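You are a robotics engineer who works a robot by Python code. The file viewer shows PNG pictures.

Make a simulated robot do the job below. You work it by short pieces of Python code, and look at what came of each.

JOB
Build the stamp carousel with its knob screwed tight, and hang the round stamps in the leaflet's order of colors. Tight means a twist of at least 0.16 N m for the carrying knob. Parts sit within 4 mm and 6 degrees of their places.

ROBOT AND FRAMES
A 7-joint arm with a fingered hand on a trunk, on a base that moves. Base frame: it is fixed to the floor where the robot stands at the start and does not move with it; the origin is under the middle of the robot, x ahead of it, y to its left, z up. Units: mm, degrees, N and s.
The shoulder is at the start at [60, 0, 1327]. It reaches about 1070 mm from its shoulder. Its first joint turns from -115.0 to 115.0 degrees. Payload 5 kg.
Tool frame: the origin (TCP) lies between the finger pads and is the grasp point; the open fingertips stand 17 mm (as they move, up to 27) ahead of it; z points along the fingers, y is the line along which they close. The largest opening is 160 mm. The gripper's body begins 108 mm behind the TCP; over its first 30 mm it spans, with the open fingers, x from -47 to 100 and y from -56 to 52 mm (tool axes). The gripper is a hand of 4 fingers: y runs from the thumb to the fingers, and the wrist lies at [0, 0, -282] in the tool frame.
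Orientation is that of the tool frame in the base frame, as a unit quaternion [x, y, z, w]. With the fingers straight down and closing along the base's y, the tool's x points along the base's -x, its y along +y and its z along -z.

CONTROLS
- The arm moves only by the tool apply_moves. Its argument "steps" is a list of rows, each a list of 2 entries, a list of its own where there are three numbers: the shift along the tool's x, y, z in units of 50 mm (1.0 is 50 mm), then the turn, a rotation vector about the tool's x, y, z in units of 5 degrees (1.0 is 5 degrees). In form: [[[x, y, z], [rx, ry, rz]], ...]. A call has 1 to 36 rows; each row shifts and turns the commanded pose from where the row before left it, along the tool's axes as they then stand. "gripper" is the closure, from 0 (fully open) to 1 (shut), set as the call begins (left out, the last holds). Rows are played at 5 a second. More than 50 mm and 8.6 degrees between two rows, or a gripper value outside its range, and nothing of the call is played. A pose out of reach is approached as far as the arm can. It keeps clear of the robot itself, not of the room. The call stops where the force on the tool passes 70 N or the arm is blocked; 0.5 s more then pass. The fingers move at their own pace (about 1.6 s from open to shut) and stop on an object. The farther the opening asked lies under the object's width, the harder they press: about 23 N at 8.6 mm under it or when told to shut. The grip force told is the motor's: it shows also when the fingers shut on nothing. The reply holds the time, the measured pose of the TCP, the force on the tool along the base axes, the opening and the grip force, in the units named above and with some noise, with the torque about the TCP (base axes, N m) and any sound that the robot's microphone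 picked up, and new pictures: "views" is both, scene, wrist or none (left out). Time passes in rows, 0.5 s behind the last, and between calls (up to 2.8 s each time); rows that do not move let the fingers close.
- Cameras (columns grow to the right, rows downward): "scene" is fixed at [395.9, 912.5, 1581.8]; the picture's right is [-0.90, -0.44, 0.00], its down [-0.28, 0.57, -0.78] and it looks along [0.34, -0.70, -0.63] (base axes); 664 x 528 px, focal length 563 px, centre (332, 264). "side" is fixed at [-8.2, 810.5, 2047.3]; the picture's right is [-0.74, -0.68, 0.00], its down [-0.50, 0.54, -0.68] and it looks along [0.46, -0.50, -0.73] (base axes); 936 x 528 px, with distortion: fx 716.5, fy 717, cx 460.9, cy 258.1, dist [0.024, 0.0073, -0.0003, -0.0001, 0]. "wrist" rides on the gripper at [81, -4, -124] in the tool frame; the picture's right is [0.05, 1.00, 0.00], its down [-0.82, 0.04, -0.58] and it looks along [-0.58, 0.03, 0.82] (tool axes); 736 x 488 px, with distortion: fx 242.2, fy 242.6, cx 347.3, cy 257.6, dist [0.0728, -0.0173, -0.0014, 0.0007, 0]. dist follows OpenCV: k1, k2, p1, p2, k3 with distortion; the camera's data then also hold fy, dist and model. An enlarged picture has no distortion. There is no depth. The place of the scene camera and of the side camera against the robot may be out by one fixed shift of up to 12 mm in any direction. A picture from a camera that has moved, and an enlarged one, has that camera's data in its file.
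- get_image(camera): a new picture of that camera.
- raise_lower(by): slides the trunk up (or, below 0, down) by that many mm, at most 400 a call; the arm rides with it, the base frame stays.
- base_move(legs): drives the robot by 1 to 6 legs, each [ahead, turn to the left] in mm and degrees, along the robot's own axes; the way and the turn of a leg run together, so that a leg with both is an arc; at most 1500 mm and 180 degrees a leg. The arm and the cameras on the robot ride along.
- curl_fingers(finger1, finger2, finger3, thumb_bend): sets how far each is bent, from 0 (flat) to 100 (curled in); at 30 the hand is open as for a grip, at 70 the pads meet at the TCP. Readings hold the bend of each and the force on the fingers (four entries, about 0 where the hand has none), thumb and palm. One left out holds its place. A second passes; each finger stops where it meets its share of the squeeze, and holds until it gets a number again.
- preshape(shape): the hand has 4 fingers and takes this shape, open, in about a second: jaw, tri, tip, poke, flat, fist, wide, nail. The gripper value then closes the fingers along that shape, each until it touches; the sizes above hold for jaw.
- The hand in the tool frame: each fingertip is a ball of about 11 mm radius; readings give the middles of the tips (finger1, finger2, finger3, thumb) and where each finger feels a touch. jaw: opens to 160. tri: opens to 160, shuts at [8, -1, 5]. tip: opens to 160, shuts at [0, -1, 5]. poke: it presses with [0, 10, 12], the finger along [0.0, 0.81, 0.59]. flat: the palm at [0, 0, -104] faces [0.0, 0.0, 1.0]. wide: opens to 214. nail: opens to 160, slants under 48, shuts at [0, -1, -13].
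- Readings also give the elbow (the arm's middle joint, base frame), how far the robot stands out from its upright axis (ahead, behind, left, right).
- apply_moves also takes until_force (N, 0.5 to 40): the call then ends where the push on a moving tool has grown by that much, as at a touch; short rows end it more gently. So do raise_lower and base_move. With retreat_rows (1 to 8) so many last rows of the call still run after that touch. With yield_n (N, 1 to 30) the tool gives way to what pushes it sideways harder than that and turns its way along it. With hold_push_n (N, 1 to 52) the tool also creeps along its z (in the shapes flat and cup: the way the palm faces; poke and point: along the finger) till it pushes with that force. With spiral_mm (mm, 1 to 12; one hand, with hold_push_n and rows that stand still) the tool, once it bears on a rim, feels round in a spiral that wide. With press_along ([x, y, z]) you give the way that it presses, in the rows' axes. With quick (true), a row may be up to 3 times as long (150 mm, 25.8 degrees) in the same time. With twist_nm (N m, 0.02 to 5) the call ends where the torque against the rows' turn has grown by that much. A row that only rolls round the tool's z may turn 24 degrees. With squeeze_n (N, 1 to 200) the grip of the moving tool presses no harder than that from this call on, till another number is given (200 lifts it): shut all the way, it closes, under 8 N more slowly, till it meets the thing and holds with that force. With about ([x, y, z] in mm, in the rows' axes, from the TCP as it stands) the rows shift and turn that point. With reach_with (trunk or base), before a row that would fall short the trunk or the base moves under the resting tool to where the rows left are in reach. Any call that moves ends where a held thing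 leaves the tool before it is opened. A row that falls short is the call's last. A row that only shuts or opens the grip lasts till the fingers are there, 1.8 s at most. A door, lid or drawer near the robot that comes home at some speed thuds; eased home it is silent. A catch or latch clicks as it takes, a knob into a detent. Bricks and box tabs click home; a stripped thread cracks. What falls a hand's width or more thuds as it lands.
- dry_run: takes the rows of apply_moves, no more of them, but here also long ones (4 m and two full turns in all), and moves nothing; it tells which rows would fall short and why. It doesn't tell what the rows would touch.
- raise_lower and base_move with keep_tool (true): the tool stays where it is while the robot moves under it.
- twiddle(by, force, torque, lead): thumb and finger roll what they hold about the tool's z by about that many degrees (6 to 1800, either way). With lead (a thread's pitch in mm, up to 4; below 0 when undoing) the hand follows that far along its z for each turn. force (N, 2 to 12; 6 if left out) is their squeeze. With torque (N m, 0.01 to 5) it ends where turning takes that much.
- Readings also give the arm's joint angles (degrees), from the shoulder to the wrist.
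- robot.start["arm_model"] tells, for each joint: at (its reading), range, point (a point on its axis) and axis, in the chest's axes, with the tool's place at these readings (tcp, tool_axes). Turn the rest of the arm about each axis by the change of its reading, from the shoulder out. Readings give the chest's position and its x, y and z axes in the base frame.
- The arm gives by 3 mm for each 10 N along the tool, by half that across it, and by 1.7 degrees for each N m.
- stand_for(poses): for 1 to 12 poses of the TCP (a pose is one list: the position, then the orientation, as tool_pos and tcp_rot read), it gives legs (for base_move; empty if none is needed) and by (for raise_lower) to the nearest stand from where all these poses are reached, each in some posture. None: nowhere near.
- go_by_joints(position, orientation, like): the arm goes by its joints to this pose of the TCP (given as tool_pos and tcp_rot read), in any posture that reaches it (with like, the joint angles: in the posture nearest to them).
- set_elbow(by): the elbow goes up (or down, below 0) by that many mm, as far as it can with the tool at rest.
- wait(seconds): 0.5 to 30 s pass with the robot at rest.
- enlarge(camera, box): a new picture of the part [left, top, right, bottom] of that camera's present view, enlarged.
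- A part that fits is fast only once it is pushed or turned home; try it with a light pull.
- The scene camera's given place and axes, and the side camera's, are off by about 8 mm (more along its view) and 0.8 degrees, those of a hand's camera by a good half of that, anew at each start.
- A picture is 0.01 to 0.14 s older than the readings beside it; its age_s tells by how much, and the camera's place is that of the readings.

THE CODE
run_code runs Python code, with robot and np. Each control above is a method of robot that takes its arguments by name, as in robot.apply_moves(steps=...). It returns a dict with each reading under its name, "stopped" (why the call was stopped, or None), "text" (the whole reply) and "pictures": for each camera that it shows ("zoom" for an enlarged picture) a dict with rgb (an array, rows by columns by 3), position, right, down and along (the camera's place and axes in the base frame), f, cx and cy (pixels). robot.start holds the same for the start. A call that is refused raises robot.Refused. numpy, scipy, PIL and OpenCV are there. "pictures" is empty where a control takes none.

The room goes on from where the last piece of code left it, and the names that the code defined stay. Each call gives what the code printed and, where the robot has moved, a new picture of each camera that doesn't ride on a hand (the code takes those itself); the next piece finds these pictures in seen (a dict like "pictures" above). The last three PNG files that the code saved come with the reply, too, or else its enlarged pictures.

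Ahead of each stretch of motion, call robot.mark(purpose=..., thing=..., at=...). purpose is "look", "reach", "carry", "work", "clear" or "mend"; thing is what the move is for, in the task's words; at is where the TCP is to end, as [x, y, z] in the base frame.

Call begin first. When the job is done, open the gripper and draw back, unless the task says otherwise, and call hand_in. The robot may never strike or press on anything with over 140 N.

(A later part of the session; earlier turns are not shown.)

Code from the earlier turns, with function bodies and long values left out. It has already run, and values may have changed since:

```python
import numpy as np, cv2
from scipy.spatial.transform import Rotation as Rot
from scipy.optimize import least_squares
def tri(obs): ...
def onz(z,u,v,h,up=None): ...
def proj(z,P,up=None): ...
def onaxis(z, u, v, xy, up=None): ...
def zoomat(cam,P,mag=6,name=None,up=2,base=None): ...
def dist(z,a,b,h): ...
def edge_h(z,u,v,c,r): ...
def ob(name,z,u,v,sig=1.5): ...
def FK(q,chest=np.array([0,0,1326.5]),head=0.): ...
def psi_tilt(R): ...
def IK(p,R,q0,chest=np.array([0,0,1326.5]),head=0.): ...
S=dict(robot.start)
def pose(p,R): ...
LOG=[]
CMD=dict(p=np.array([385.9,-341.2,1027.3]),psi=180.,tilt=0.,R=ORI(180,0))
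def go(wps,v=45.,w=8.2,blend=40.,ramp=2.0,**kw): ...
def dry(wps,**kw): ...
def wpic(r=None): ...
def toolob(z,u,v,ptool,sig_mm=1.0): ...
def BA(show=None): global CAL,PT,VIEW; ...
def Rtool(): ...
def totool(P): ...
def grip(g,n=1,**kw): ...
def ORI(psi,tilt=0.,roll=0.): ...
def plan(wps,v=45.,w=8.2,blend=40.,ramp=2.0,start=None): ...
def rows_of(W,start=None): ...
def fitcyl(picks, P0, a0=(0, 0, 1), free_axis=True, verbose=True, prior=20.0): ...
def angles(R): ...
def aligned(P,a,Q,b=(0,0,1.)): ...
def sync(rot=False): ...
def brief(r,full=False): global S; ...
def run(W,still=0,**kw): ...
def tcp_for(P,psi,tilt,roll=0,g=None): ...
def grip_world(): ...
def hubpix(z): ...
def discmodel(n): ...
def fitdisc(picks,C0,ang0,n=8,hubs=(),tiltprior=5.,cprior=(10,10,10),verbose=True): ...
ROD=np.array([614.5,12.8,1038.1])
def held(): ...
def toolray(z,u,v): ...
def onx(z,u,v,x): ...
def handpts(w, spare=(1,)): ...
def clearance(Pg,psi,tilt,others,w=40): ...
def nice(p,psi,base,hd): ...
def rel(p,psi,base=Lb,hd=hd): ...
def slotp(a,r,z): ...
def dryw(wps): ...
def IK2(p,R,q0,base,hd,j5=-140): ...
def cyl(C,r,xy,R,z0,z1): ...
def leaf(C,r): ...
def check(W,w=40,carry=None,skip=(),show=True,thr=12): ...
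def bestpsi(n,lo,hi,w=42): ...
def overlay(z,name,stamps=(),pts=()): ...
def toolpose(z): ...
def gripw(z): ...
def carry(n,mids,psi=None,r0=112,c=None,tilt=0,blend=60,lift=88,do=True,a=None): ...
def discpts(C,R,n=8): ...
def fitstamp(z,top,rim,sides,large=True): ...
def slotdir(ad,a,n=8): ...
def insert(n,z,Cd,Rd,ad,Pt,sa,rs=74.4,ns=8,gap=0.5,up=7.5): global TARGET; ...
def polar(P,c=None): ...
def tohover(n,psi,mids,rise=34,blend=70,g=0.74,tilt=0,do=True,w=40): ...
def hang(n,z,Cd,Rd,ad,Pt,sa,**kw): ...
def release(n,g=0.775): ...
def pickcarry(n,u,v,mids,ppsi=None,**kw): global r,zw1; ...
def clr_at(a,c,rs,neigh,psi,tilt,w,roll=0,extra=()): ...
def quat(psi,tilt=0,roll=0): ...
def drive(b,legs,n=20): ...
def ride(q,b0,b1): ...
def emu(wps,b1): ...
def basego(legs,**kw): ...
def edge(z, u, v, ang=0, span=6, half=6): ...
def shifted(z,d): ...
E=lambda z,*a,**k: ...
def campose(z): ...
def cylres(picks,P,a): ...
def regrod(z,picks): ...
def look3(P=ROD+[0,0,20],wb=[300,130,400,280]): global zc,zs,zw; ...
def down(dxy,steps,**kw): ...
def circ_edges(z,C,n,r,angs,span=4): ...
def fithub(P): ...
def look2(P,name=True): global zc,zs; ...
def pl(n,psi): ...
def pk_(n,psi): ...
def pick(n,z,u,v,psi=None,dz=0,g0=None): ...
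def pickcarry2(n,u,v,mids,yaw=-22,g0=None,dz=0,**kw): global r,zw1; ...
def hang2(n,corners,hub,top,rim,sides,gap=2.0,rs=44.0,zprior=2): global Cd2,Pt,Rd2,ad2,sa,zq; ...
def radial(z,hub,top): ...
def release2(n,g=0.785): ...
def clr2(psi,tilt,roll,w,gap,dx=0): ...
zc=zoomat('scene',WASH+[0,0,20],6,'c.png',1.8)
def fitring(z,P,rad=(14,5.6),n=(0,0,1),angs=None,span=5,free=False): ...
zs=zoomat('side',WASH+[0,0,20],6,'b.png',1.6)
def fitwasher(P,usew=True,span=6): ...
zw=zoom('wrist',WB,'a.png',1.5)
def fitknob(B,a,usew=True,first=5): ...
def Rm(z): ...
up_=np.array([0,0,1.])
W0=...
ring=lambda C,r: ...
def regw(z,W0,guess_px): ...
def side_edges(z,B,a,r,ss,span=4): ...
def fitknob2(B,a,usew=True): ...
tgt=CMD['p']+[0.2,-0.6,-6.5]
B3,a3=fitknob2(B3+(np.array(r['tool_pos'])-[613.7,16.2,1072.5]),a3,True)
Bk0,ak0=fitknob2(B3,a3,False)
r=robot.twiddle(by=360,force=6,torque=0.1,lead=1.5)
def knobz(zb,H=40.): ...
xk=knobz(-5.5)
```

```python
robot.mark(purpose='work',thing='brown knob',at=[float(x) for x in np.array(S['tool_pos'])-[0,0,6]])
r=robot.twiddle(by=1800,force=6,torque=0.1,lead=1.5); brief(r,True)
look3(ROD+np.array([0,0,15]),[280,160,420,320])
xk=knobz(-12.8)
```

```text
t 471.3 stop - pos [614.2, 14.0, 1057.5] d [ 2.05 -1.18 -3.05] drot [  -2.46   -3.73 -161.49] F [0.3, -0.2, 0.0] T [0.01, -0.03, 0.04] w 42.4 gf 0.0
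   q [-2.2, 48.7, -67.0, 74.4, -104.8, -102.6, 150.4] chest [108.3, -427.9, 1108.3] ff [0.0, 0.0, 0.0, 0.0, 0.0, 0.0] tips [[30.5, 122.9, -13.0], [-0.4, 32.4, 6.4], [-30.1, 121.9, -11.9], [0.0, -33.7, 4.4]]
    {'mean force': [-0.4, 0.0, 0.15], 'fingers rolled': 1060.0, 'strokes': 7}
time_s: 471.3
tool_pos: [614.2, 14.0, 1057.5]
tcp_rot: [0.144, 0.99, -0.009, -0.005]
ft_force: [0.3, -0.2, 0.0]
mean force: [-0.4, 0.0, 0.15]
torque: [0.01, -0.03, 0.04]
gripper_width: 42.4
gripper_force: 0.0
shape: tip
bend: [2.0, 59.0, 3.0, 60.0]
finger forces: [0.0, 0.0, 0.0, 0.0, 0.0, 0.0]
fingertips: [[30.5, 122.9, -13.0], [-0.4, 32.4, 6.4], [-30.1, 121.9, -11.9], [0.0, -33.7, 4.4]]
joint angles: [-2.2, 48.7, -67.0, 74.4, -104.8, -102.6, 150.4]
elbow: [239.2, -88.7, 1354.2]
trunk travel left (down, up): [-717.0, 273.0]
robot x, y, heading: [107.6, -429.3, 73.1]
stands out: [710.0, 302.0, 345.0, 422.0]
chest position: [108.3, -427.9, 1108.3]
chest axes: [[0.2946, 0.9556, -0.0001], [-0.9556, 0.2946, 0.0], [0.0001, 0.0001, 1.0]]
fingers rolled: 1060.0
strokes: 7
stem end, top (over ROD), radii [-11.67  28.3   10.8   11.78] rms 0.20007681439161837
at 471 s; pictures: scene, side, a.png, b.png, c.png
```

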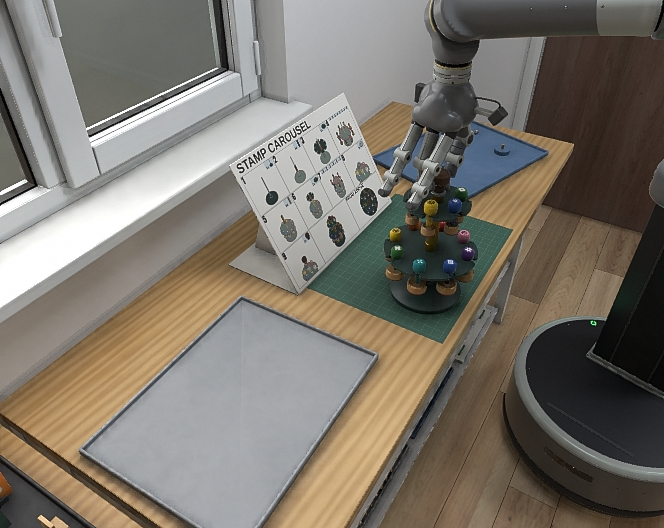

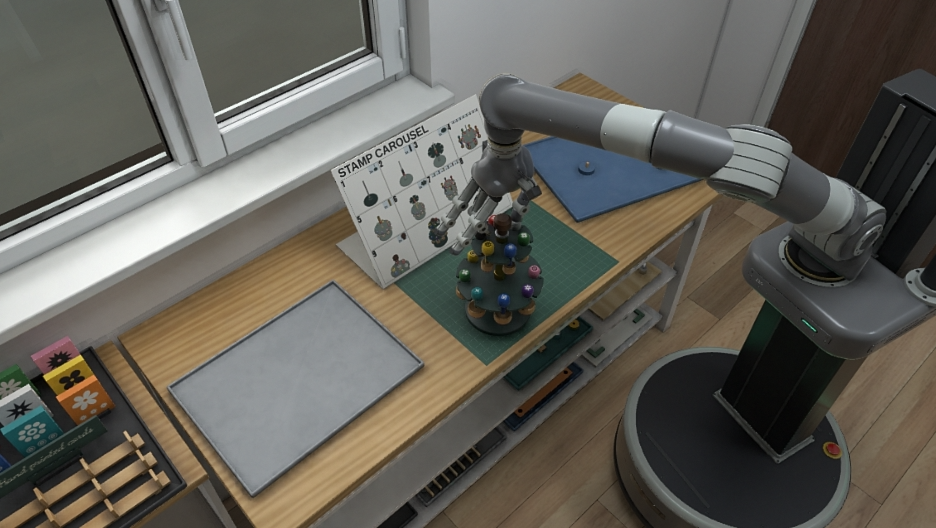

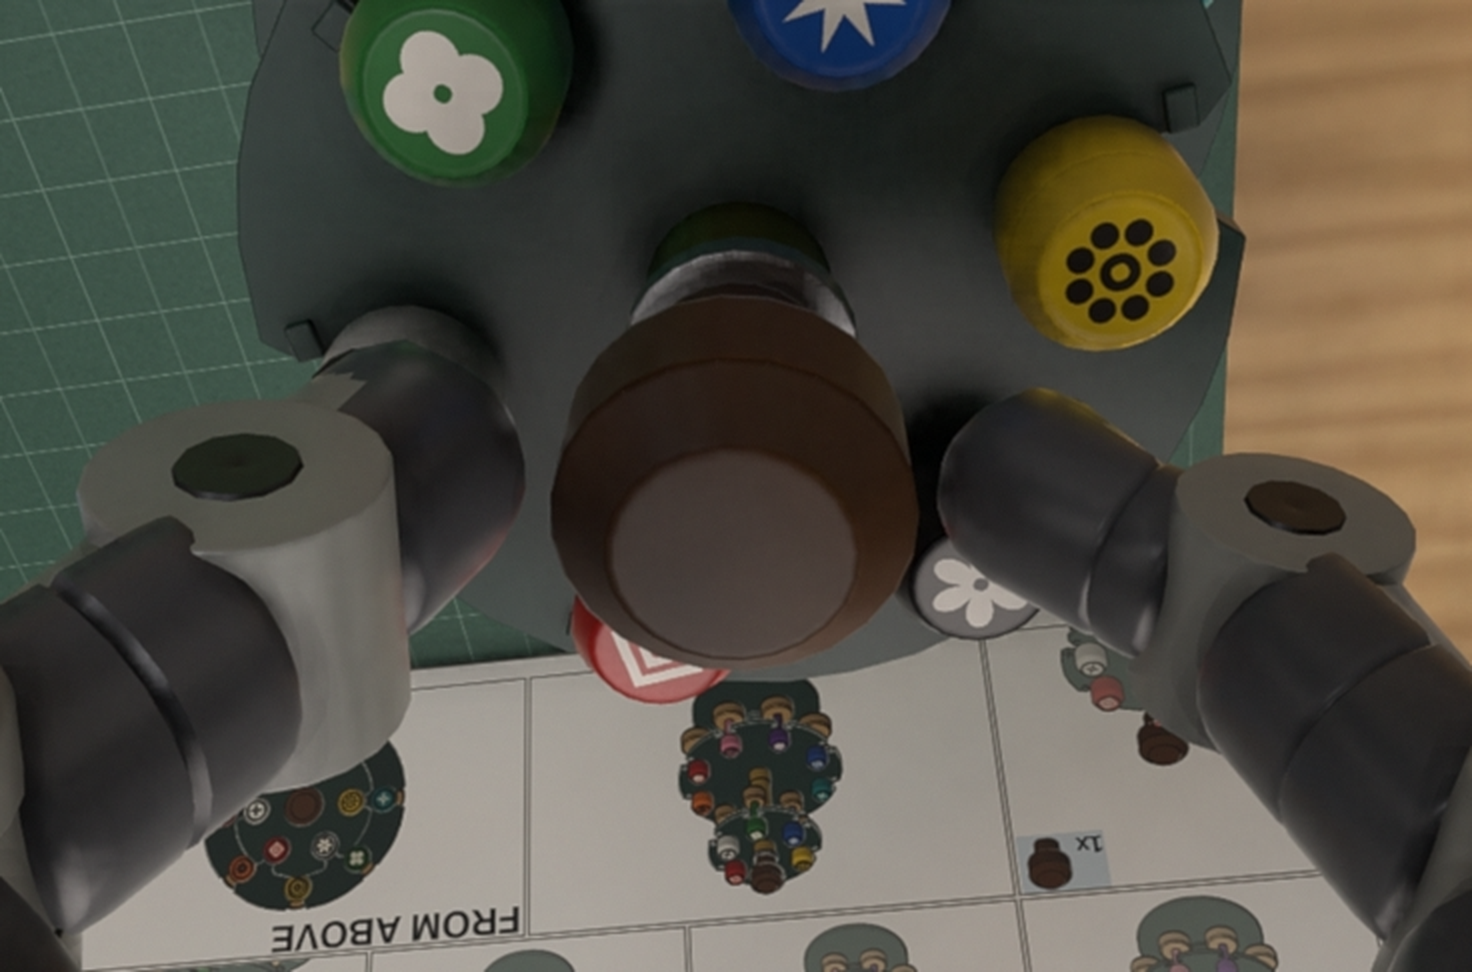

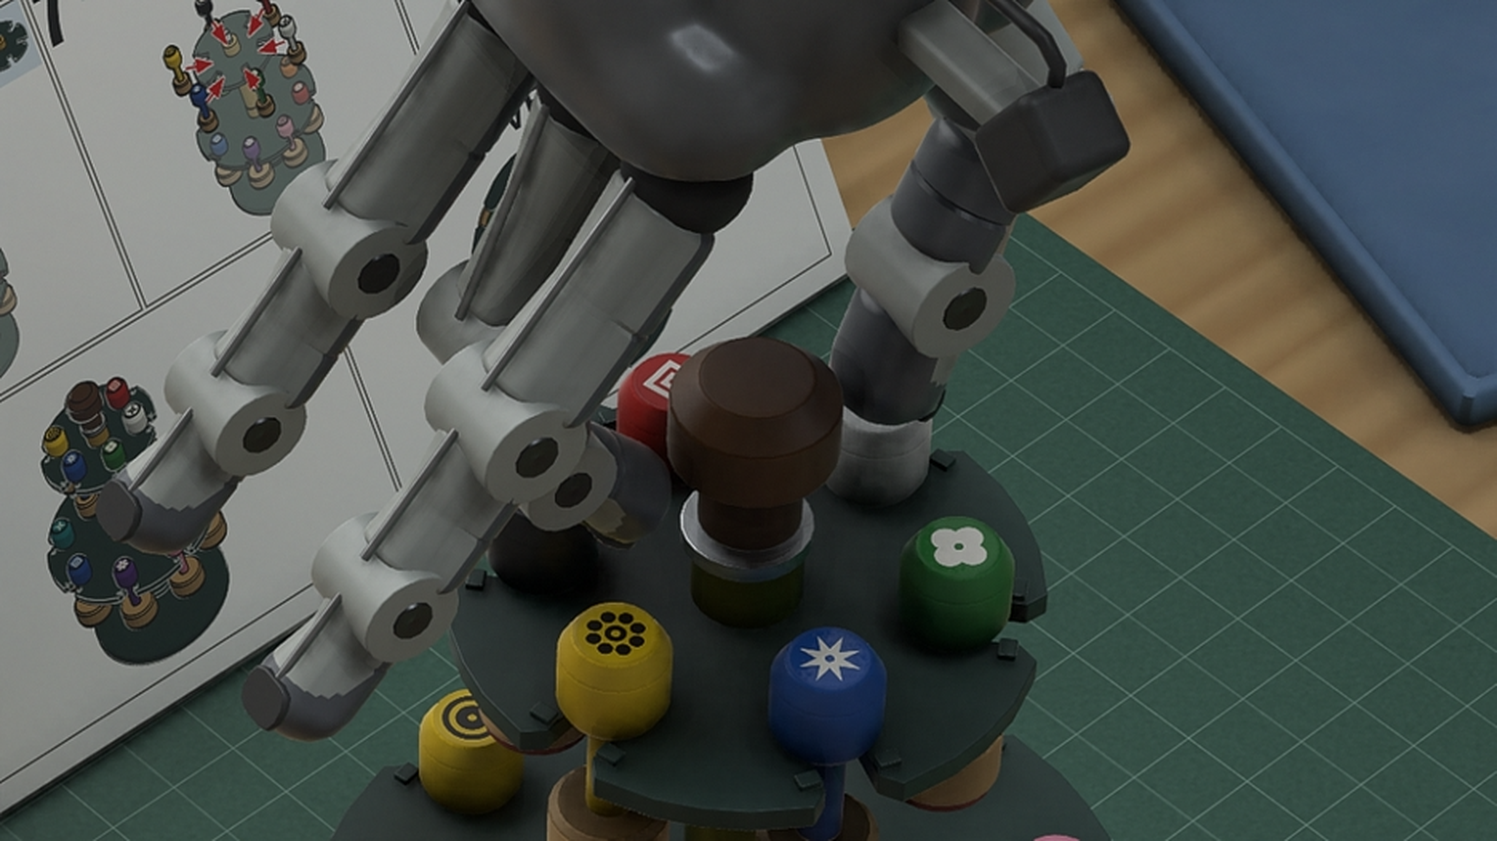

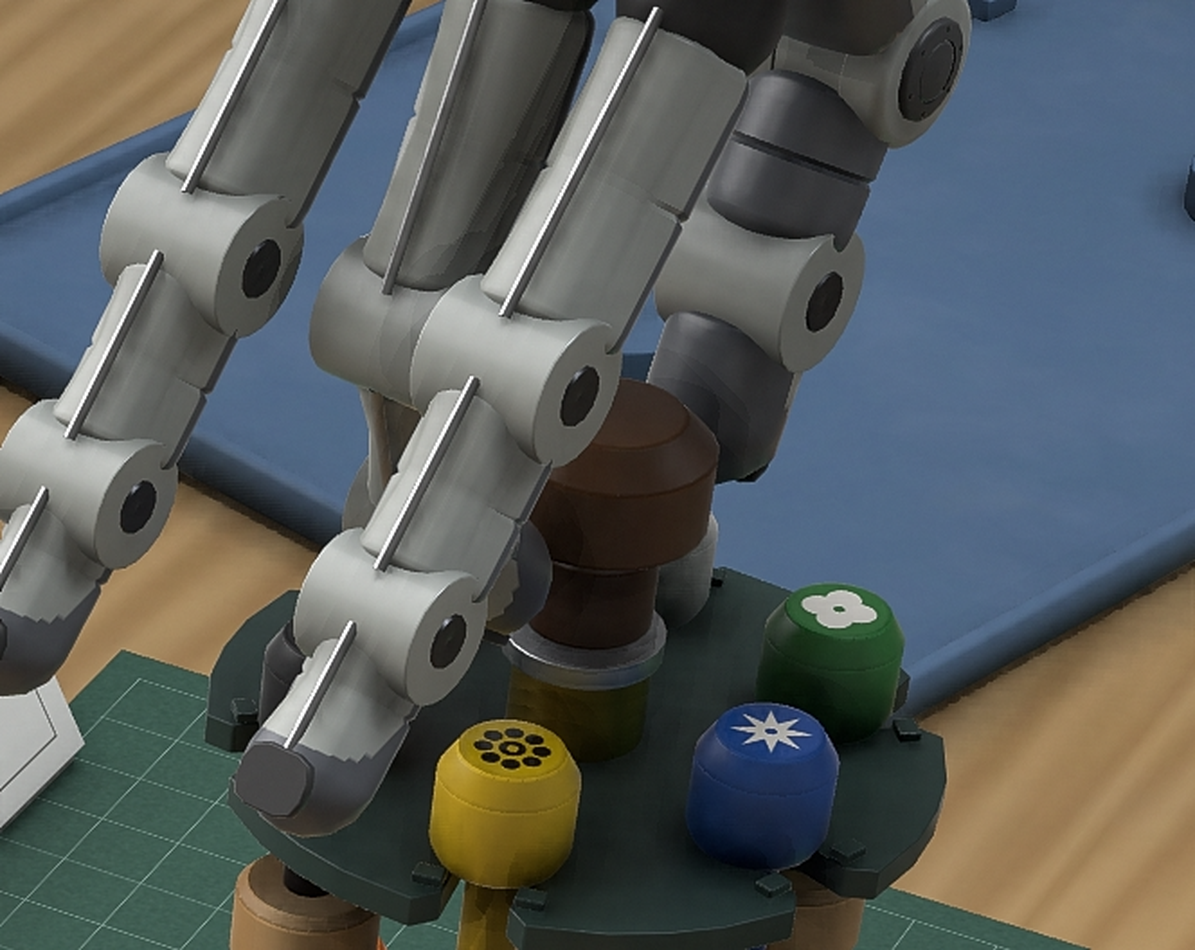

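```python
robot.mark(purpose='work',thing='brown knob',at=[float(x) for x in np.array(S['tool_pos'])-[0,0,1.7]])
r=robot.twiddle(by=600,force=6,torque=0.1,lead=1.5); brief(r,True)
look3(ROD+np.array([0,0,15]),[280,160,420,320])
xk=knobz(-13.2)
```

```text
t 503.7 stop the twist at the wrist rose to the torque asked for pos [615.2, 14.1, 1056.0] d [ 3.05 -1.08 -4.55] drot [ 1.67  0.85 42.66] F [0.5, -0.4, -0.9] T [0.0, -0.01, 0.0] w 43.5 gf 0.1
   q [5.9, 39.9, -47.7, 74.6, -122.8, -94.5, -49.2] chest [108.3, -427.9, 1108.3] ff [0.0, 0.0, 0.2, 0.0, 0.0, 0.1] tips [[30.0, 125.0, -14.9], [0.0, 33.0, 6.1], [-29.9, 124.6, -15.4], [-0.5, -34.7, 4.6]]
    {'mean force': [0.4, 0.23, 0.15], 'fingers rolled': 216.0, 'strokes': 4}
time_s: 503.7
tool_pos: [615.2, 14.1, 1056.0]
tcp_rot: [0.998, 0.067, -0.01, 0.006]
ft_force: [0.5, -0.4, -0.9]
mean force: [0.4, 0.23, 0.15]
torque: [0.0, -0.01, 0.0]
gripper_width: 43.5
gripper_force: 0.1
shape: tip
bend: [1.0, 59.0, 1.0, 59.0]
finger forces: [0.0, 0.0, 0.2, 0.0, 0.0, 0.1]
fingertips: [[30.0, 125.0, -14.9], [0.0, 33.0, 6.1], [-29.9, 124.6, -15.4], [-0.5, -34.7, 4.6]]
joint angles: [5.9, 39.9, -47.7, 74.6, -122.8, -94.5, -49.2]
elbow: [257.1, -135.9, 1385.8]
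trunk travel left (down, up): [-717.0, 273.0]
robot x, y, heading: [107.6, -429.3, 73.1]
stands out: [656.0, 302.0, 345.0, 454.0]
chest position: [108.3, -427.9, 1108.3]
chest axes: [[0.2946, 0.9556, -0.0001], [-0.9556, 0.2946, 0.0001], [0.0001, 0.0001, 1.0]]
fingers rolled: 216.0
strokes: 4
stopped: the twist at the wrist rose to the torque asked for
stem end, top (over ROD), radii [-12.95  27.44  10.28  11.87] rms 0.2941181587165754
at 504 s; pictures: scene, side, a.png, b.png, c.png
```

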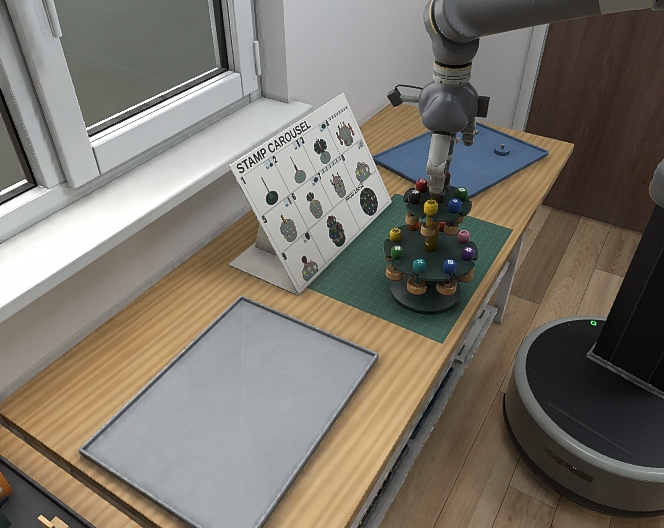

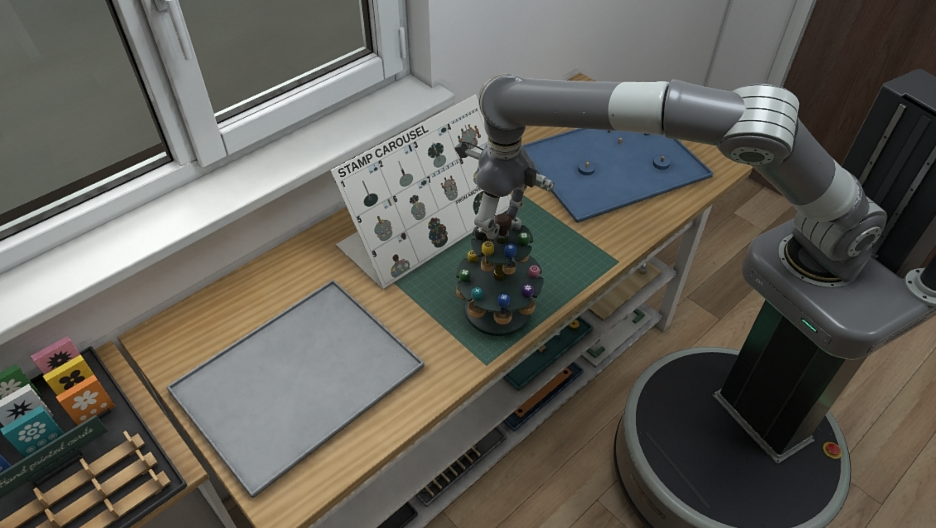

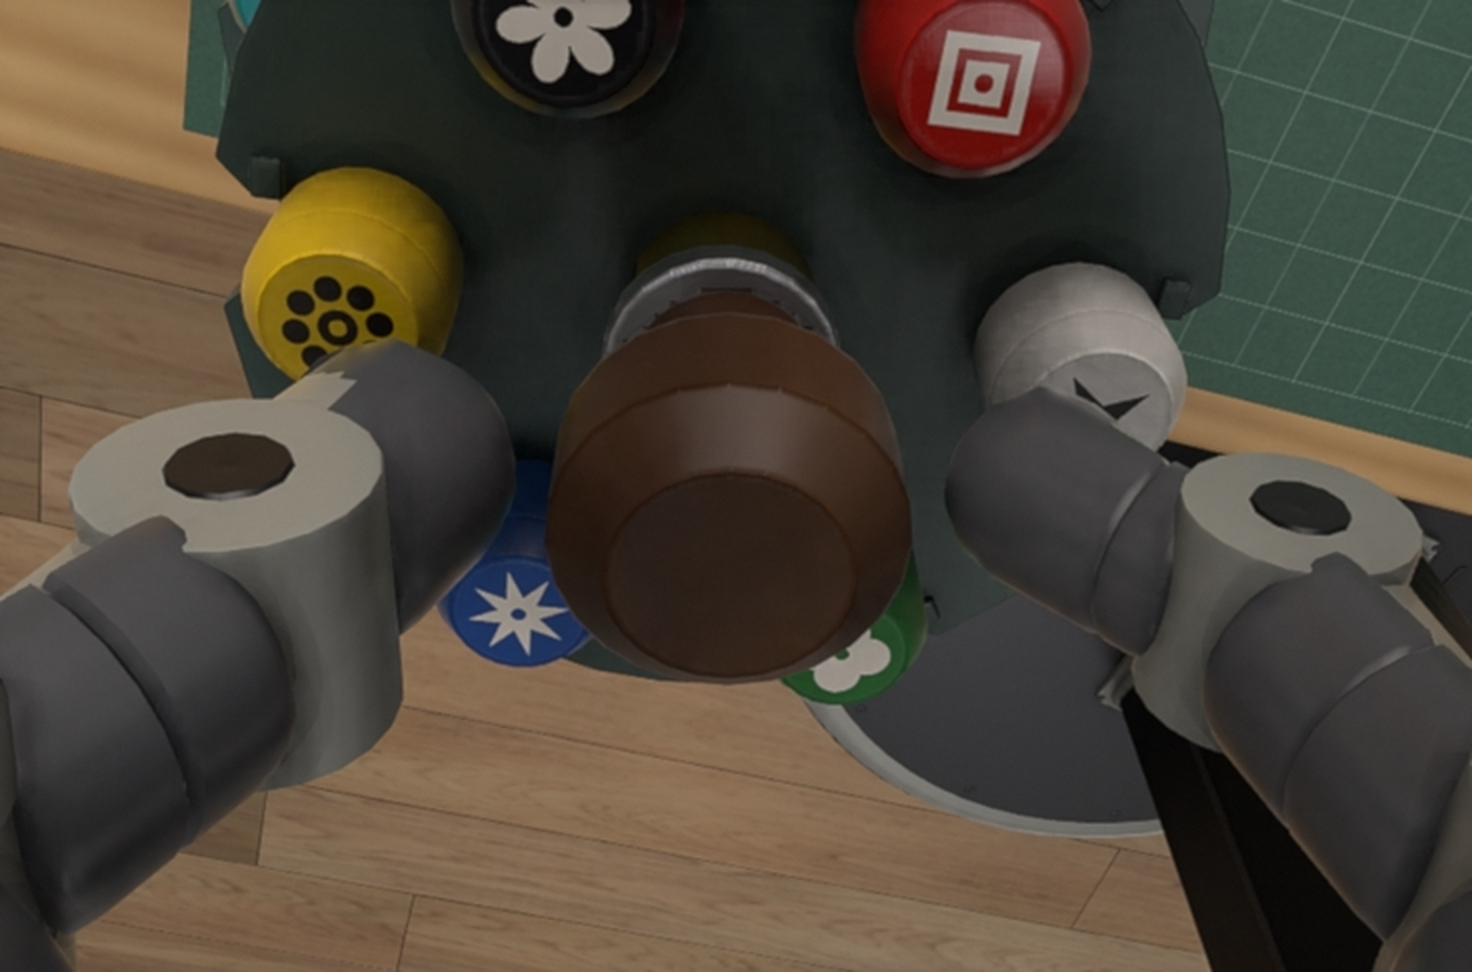

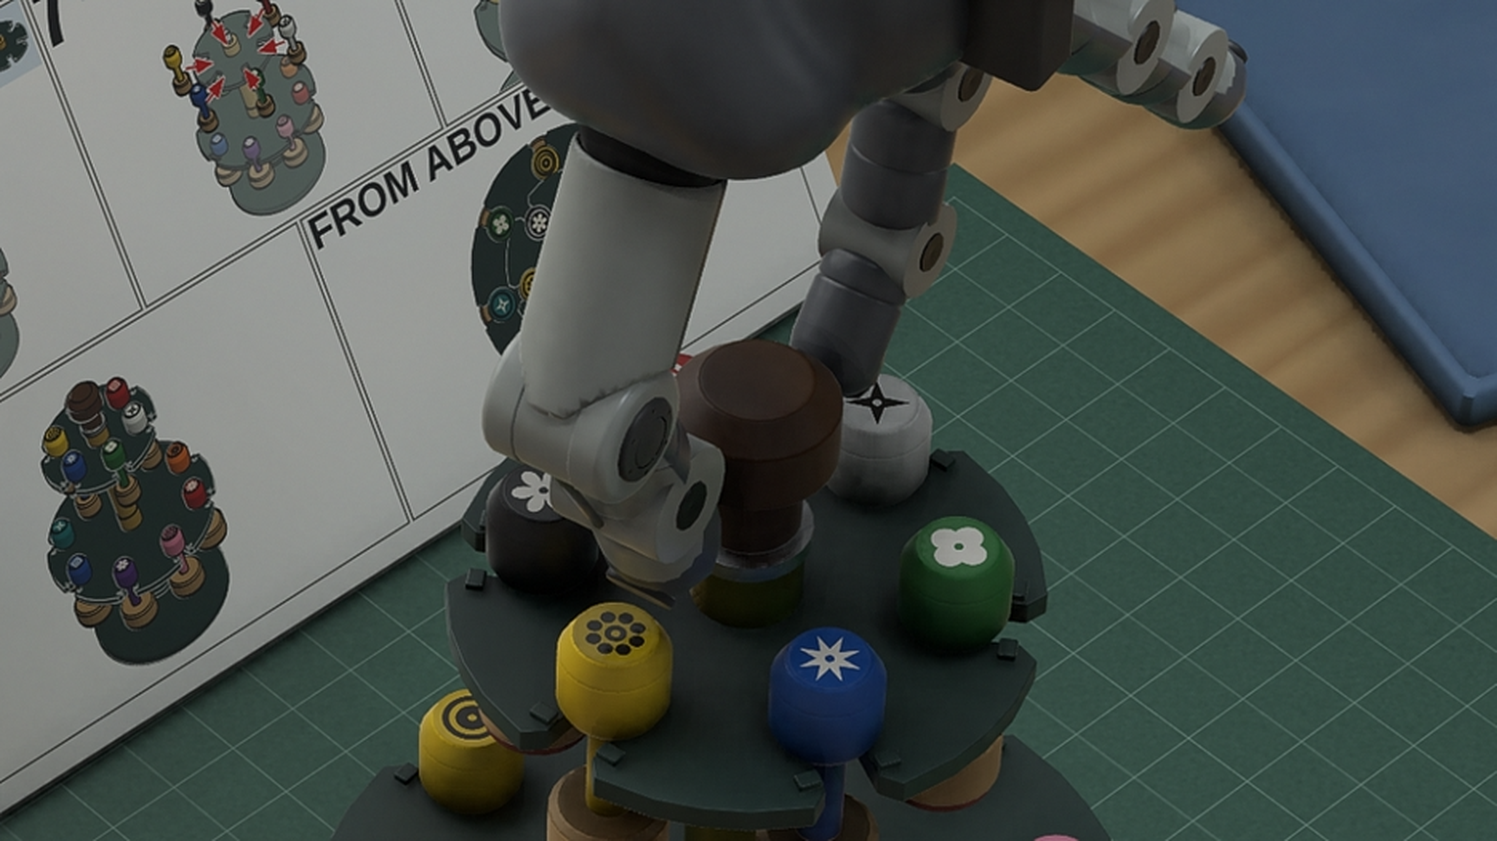

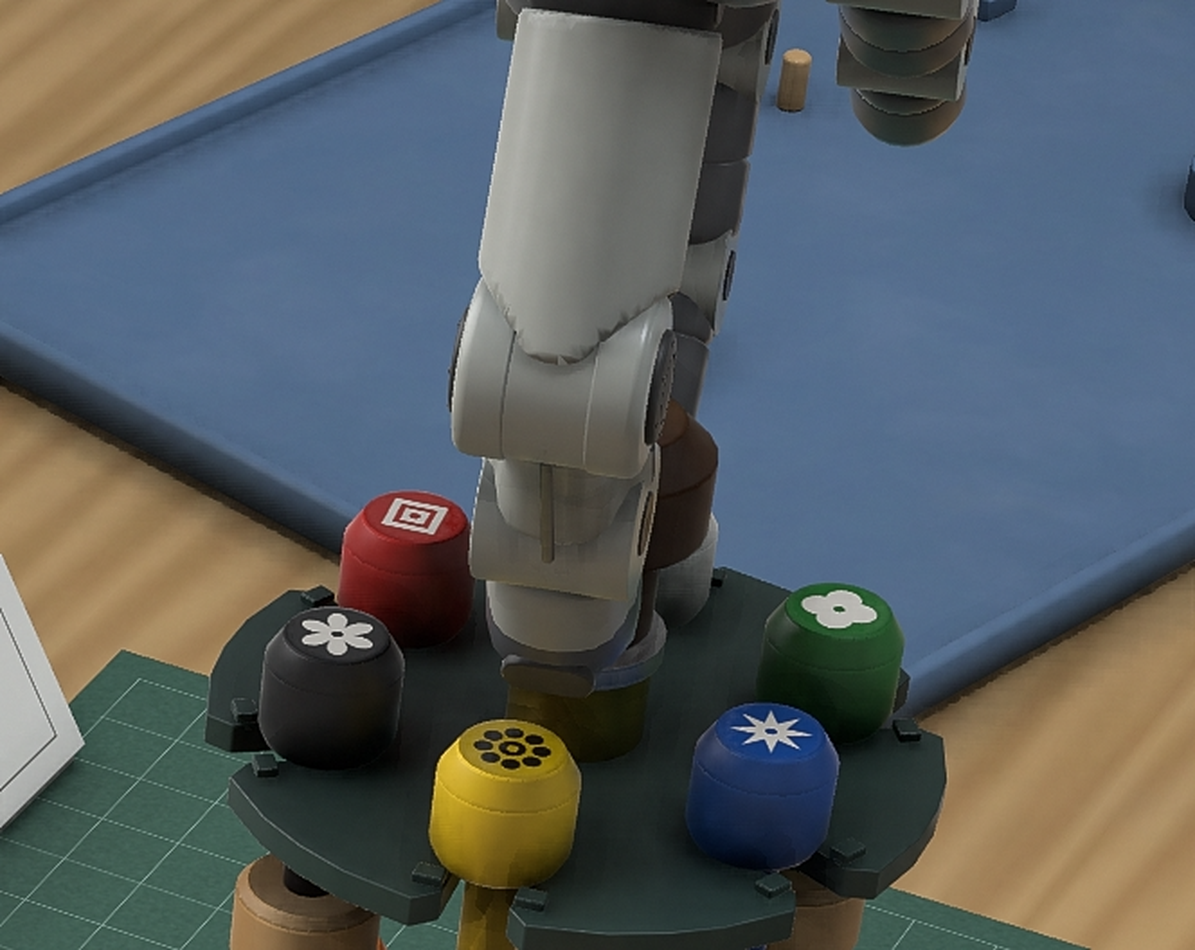

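```python
robot.mark(purpose='work',thing='brown knob',at=[float(x) for x in S['tool_pos']])
Z=[[0,0,0],[0,0,0]]
r=robot.apply_moves(steps=[Z],gripper=1,squeeze_n=16)
def sh(r):
    global S; S=r
    R_=Rot.from_quat(r['tcp_rot']).as_matrix()
    print('t',r['time_s'],'stop',r['stopped'],'pos',r['tool_pos'],'psi',round(float(np.degrees(np.arctan2(R_[1,0],R_[0,0]))),1),'F',r['ft_force'],'T',r['torque'],'w',r['gripper_width'],'ff',r['finger forces'],{k:v for k,v in r.items() if k in('touch','sound','sounds','mean force','mean torque')})
sh(r)
r=robot.apply_moves(steps=[[[0,0,0],[0,0,0.3]]]*30,twist_nm=0.24); sh(r); print(r['text'])
look3(ROD+np.array([0,0,15]),[280,160,420,320])
```

```text
t 504.8 stop None pos [615.2, 14.2, 1055.6] psi 7.8 F [-0.4, 0.3, 0.8] T [-0.02, -0.01, 0.04] w 29.6 ff [0.1, 11.6, 0.0, 0.1, 12.0, 0.0] {'mean force': [-0.07, 0.07, 0.18], 'touch': [None, [-0.6, 17.3, 6.5], None, [0.7, -18.0, 4.3]]}
t 509.8 stop stopped in row 11: the torque grew by the amount asked; the commanded pose is now the measured one pos [613.2, 13.2, 1056.8] psi -7.1 F [-1.6, -0.3, -0.2] T [-0.05, 0.0, 0.21] w 30.2 ff [0.0, 16.5, 0.0, 0.0, 15.3, 0.1] {'touch': [None, [-0.7, 17.5, 6.4], None, [-0.1, -18.3, 3.9]]}
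time_s: 509.8
tool_pos: [613.2, 13.2, 1056.8]
tcp_rot: [0.998, -0.062, -0.008, 0.01]
ft_force: [-1.6, -0.3, -0.2]
torque: [-0.05, 0.0, 0.21]
gripper_width: 30.2
gripper_force: 16.2
shape: tip
bend: [27.0, 63.0, 23.0, 62.0]
finger forces: [0.0, 16.5, 0.0, 0.0, 15.3, 0.1]
fingertips: [[29.7, 93.6, 4.3], [0.1, 24.9, 5.7], [-30.0, 98.7, 2.6], [-0.3, -28.6, 3.9]]
touch: [-, [-0.7, 17.5, 6.4], -, [-0.1, -18.3, 3.9]]
joint angles: [4.8, 40.8, -49.7, 74.5, -121.4, -95.1, -34.8]
elbow: [254.3, -126.4, 1383.8]
joints allow a turn about the tool's z of: [210.0, -150.0]
trunk travel left (down, up): [-717.0, 273.0]
robot x, y, heading: [107.6, -429.3, 73.1]
stands out: [655.0, 302.0, 345.0, 461.0]
chest position: [108.3, -428.0, 1108.3]
chest axes: [[0.2946, 0.9556, 0.0], [-0.9556, 0.2946, 0.0], [0.0, 0.0, 1.0]]
stopped in row 11: the torque grew by the amount asked; the commanded pose is now the measured one
at 510 s; pictures: scene, side, a.png, b.png, c.png
```

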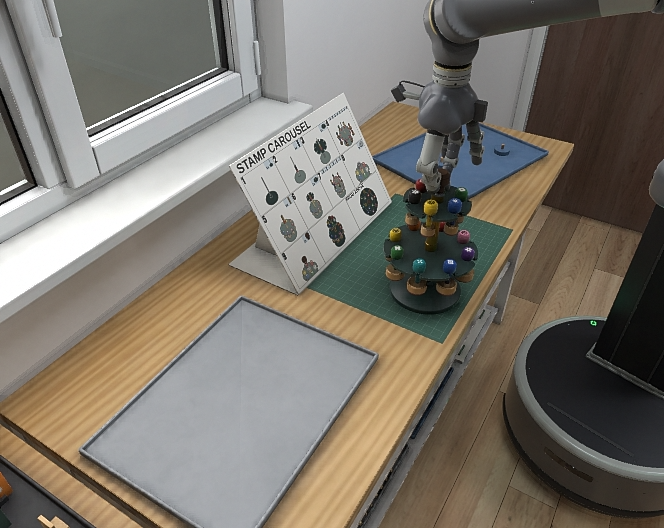

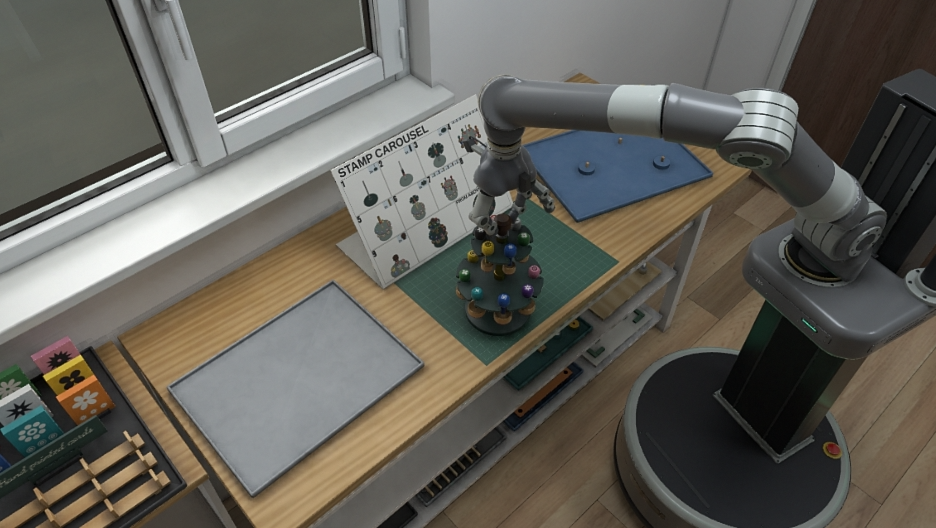

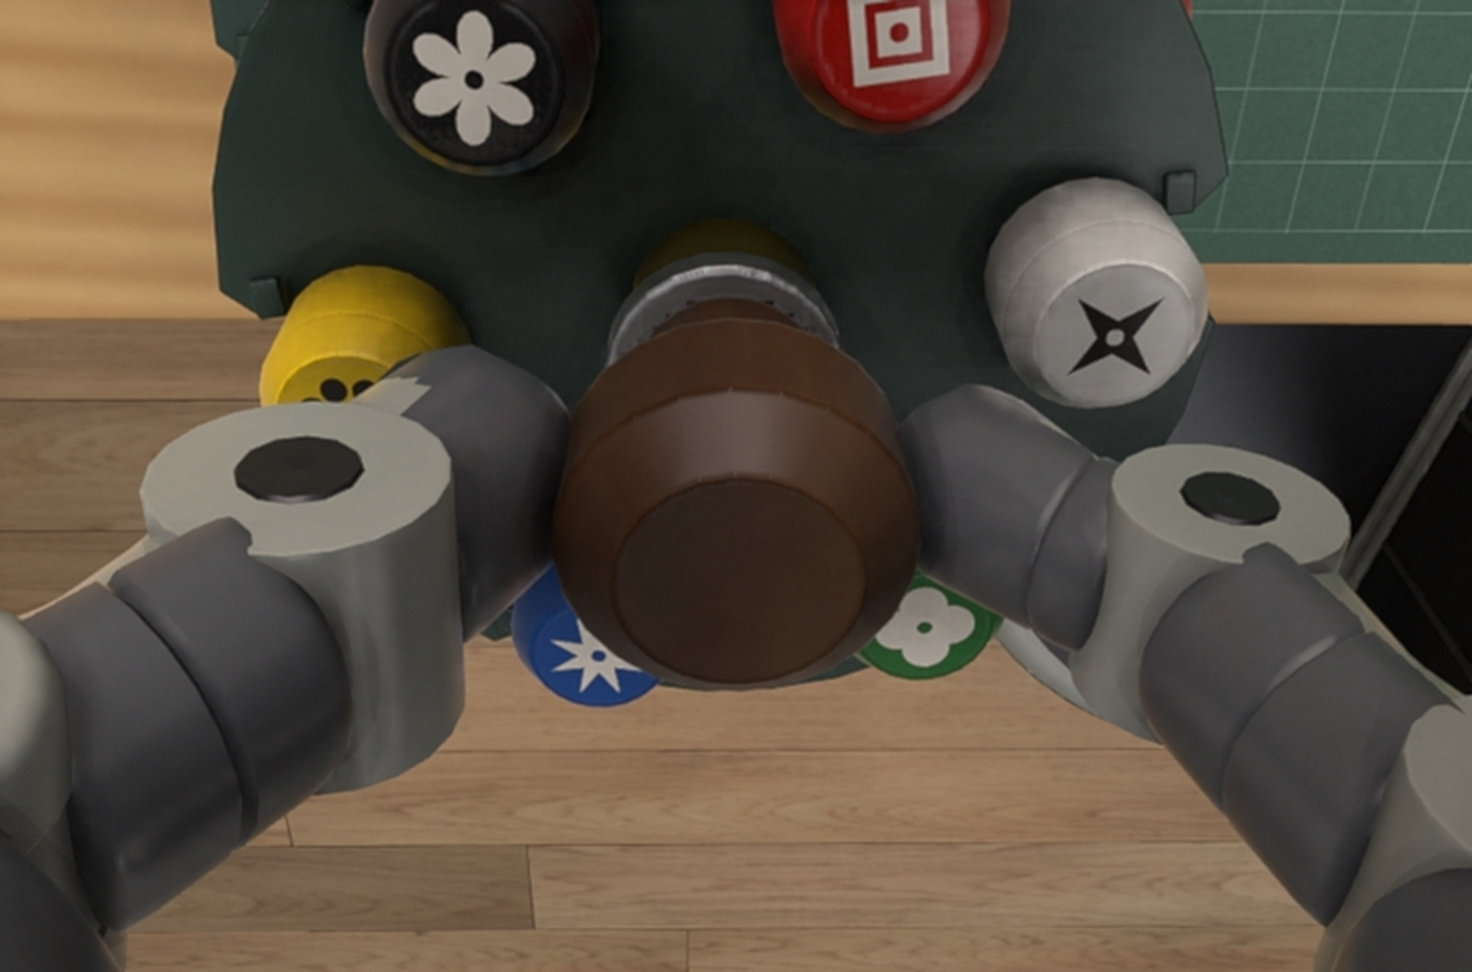

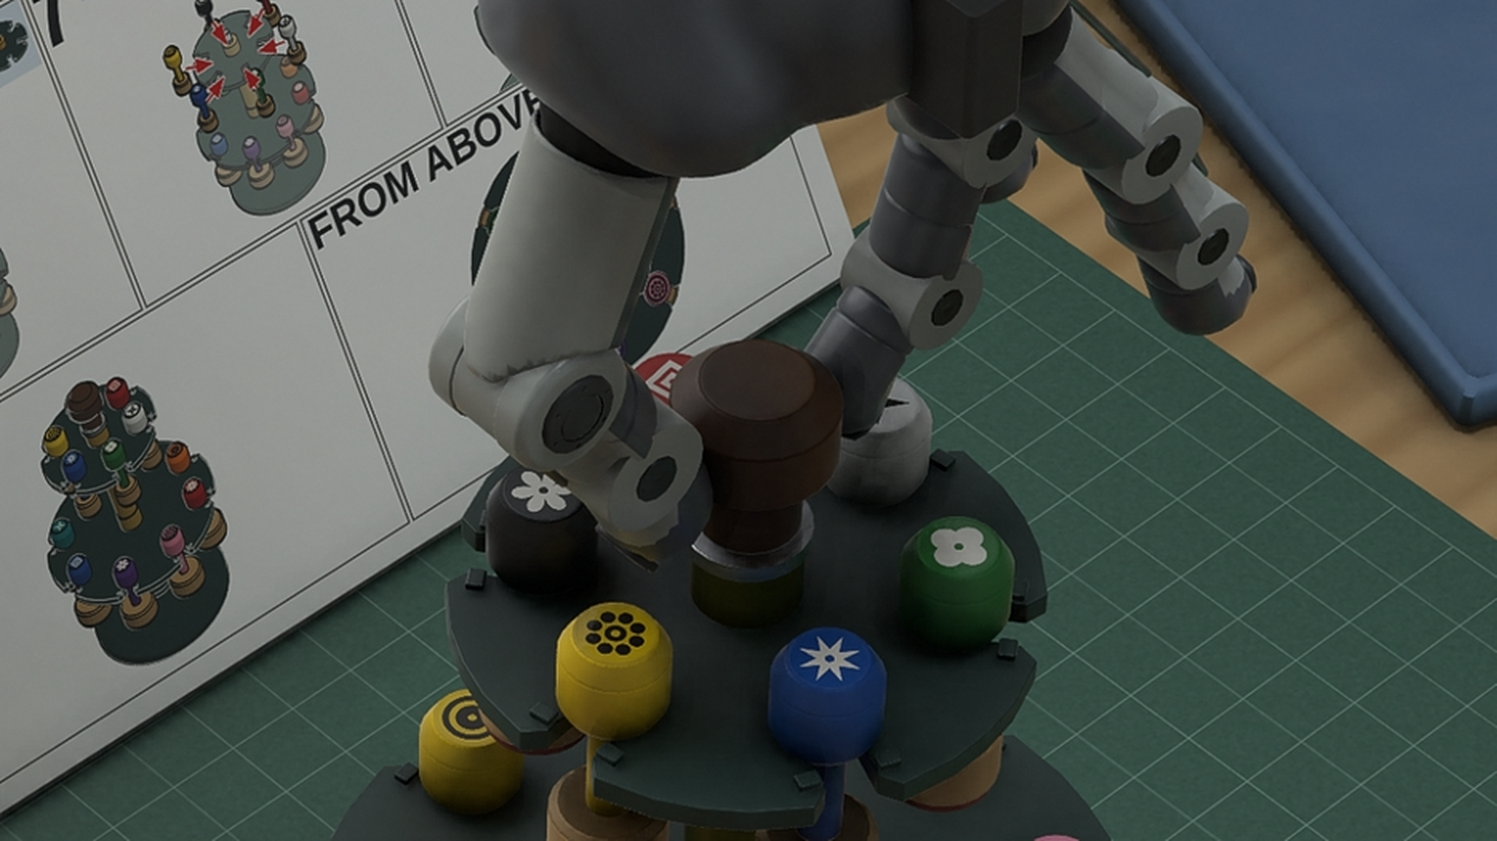

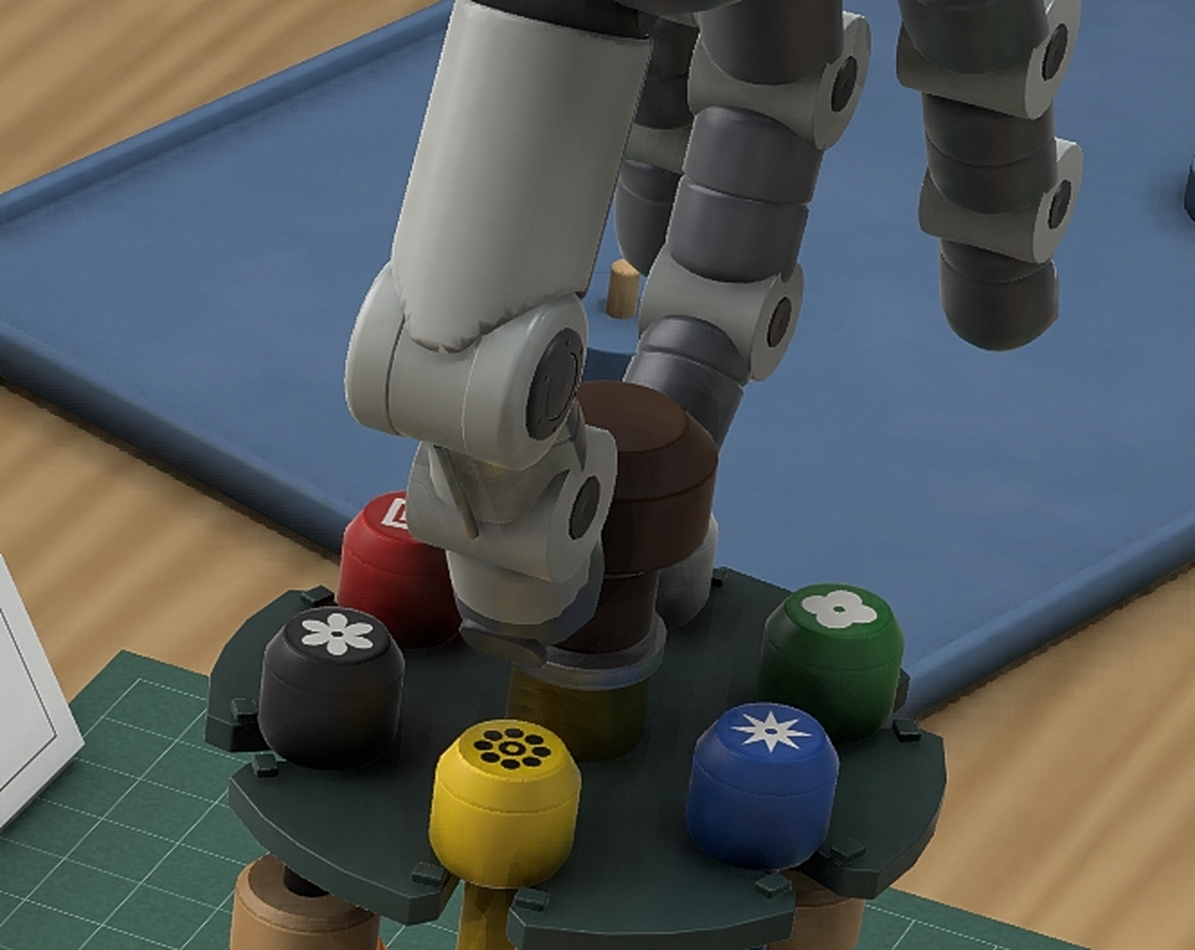

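```python
Ts=[]
for i in range(8):
    q=robot.get_image(camera='wrist')
    if 'torque' in q: Ts.append(q['torque'])
print(q.keys()); print(np.array(Ts), np.mean(Ts,axis=0) if Ts else None)
free=[l['torque'][2] for l in LOG[-60:] if 'torque' in l and abs(l['ft_force'][2])<1.5]
print('unloaded Tz',np.mean(free),np.std(free),len(free))
```

```text
dict_keys(['stopped', 'text', 'taken', 'pictures'])
[] None
unloaded Tz 0.00035714285714285633 0.01880010312607408 56
at 510 s; pictures: none, as the robot has not moved
```

```python
for i in range(3):
    r=robot.wait(seconds=0.5); sh(r)
```

```text
t 510.4 stop None pos [613.2, 13.2, 1056.7] psi -7.2 F [-0.6, -0.8, 0.5] T [0.01, 0.01, 0.2] w 30.2 ff [0.1, 16.5, 0.0, 0.0, 15.4, 0.1] {'mean force': [-0.65, -0.68, -0.01], 'touch': [None, [-0.7, 18.1, 5.7], None, [0.5, -17.6, 3.8]]}
t 510.9 stop None pos [613.2, 13.2, 1056.7] psi -7.2 F [-0.4, -0.9, -0.8] T [-0.03, -0.01, 0.19] w 30.2 ff [0.0, 16.5, 0.0, 0.0, 15.4, 0.1] {'mean force': [-0.57, -0.55, 0.13], 'touch': [None, [-1.1, 18.2, 6.4], None, [0.1, -18.1, 4.1]]}
t 511.4 stop None pos [613.2, 13.2, 1056.7] psi -7.2 F [-0.7, 0.6, 0.2] T [-0.03, 0.01, 0.18] w 30.2 ff [0.0, 16.5, 0.0, 0.0, 15.5, 0.1] {'mean force': [-0.66, -0.57, 0.0], 'touch': [None, [-1.1, 18.3, 5.7], None, [0.3, -18.7, 3.3]]}
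at 511 s; pictures: scene, side
```

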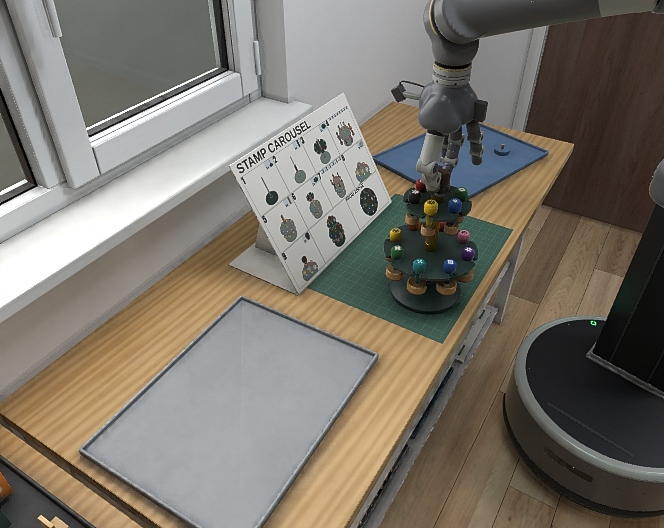

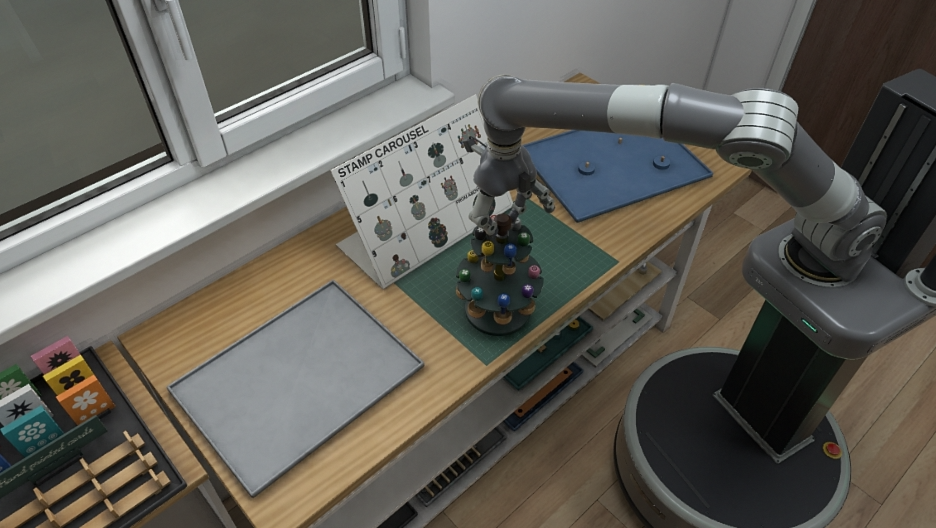

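```python
Rn=Rot.from_quat(S['tcp_rot']).as_matrix(); an=angles(Rn); print(an)
CMD.update(p=np.array(S['tool_pos'],float),psi=an[0],tilt=an[1],roll=an[2],R=ORI(*an))
print(np.degrees(Rot.from_matrix(Rn@CMD['R'].T).as_rotvec()))
p0=CMD['p'].copy()
Wp=plan([[p0[0],p0[1],p0[2]+110],[520,-90,1230]],v=40,blend=50)
print(np.round(Wp,1))
print(robot.dry_run(steps=rows_of(Wp))['text'][:400])
```

```text
[np.float64(352.7846859332765), np.float64(0.8428065195735249), np.float64(-1.201301352213372)]
[0. 0. 0.]
[[ 613.2   13.2 1065.7  352.8    0.8   -1.2]
 [ 613.2   13.2 1092.8  352.8    0.8   -1.2]
 [ 612.7   12.7 1128.8  352.8    0.8   -1.2]
 [ 604.3    3.3 1162.2  352.8    0.8   -1.2]
 [ 585.9  -17.  1185.1  352.8    0.8   -1.2]
 [ 564.   -41.3 1200.1  352.8    0.8   -1.2]
 [ 542.   -65.6 1215.1  352.8    0.8   -1.2]
 [ 525.5  -83.9 1226.3  352.8    0.8   -1.2]
 [ 520.   -90.  1230.   352.8    0.8   -1.2]]
every row is in reach
fingertips at the last pose, as now bent (base frame): [[539.0, -186.0, 1226.0], [518.0, -114.0, 1224.0], [479.0, -183.0, 1229.0], [525.0, -61.0, 1225.0]]
at 511 s; pictures: scene, side
```

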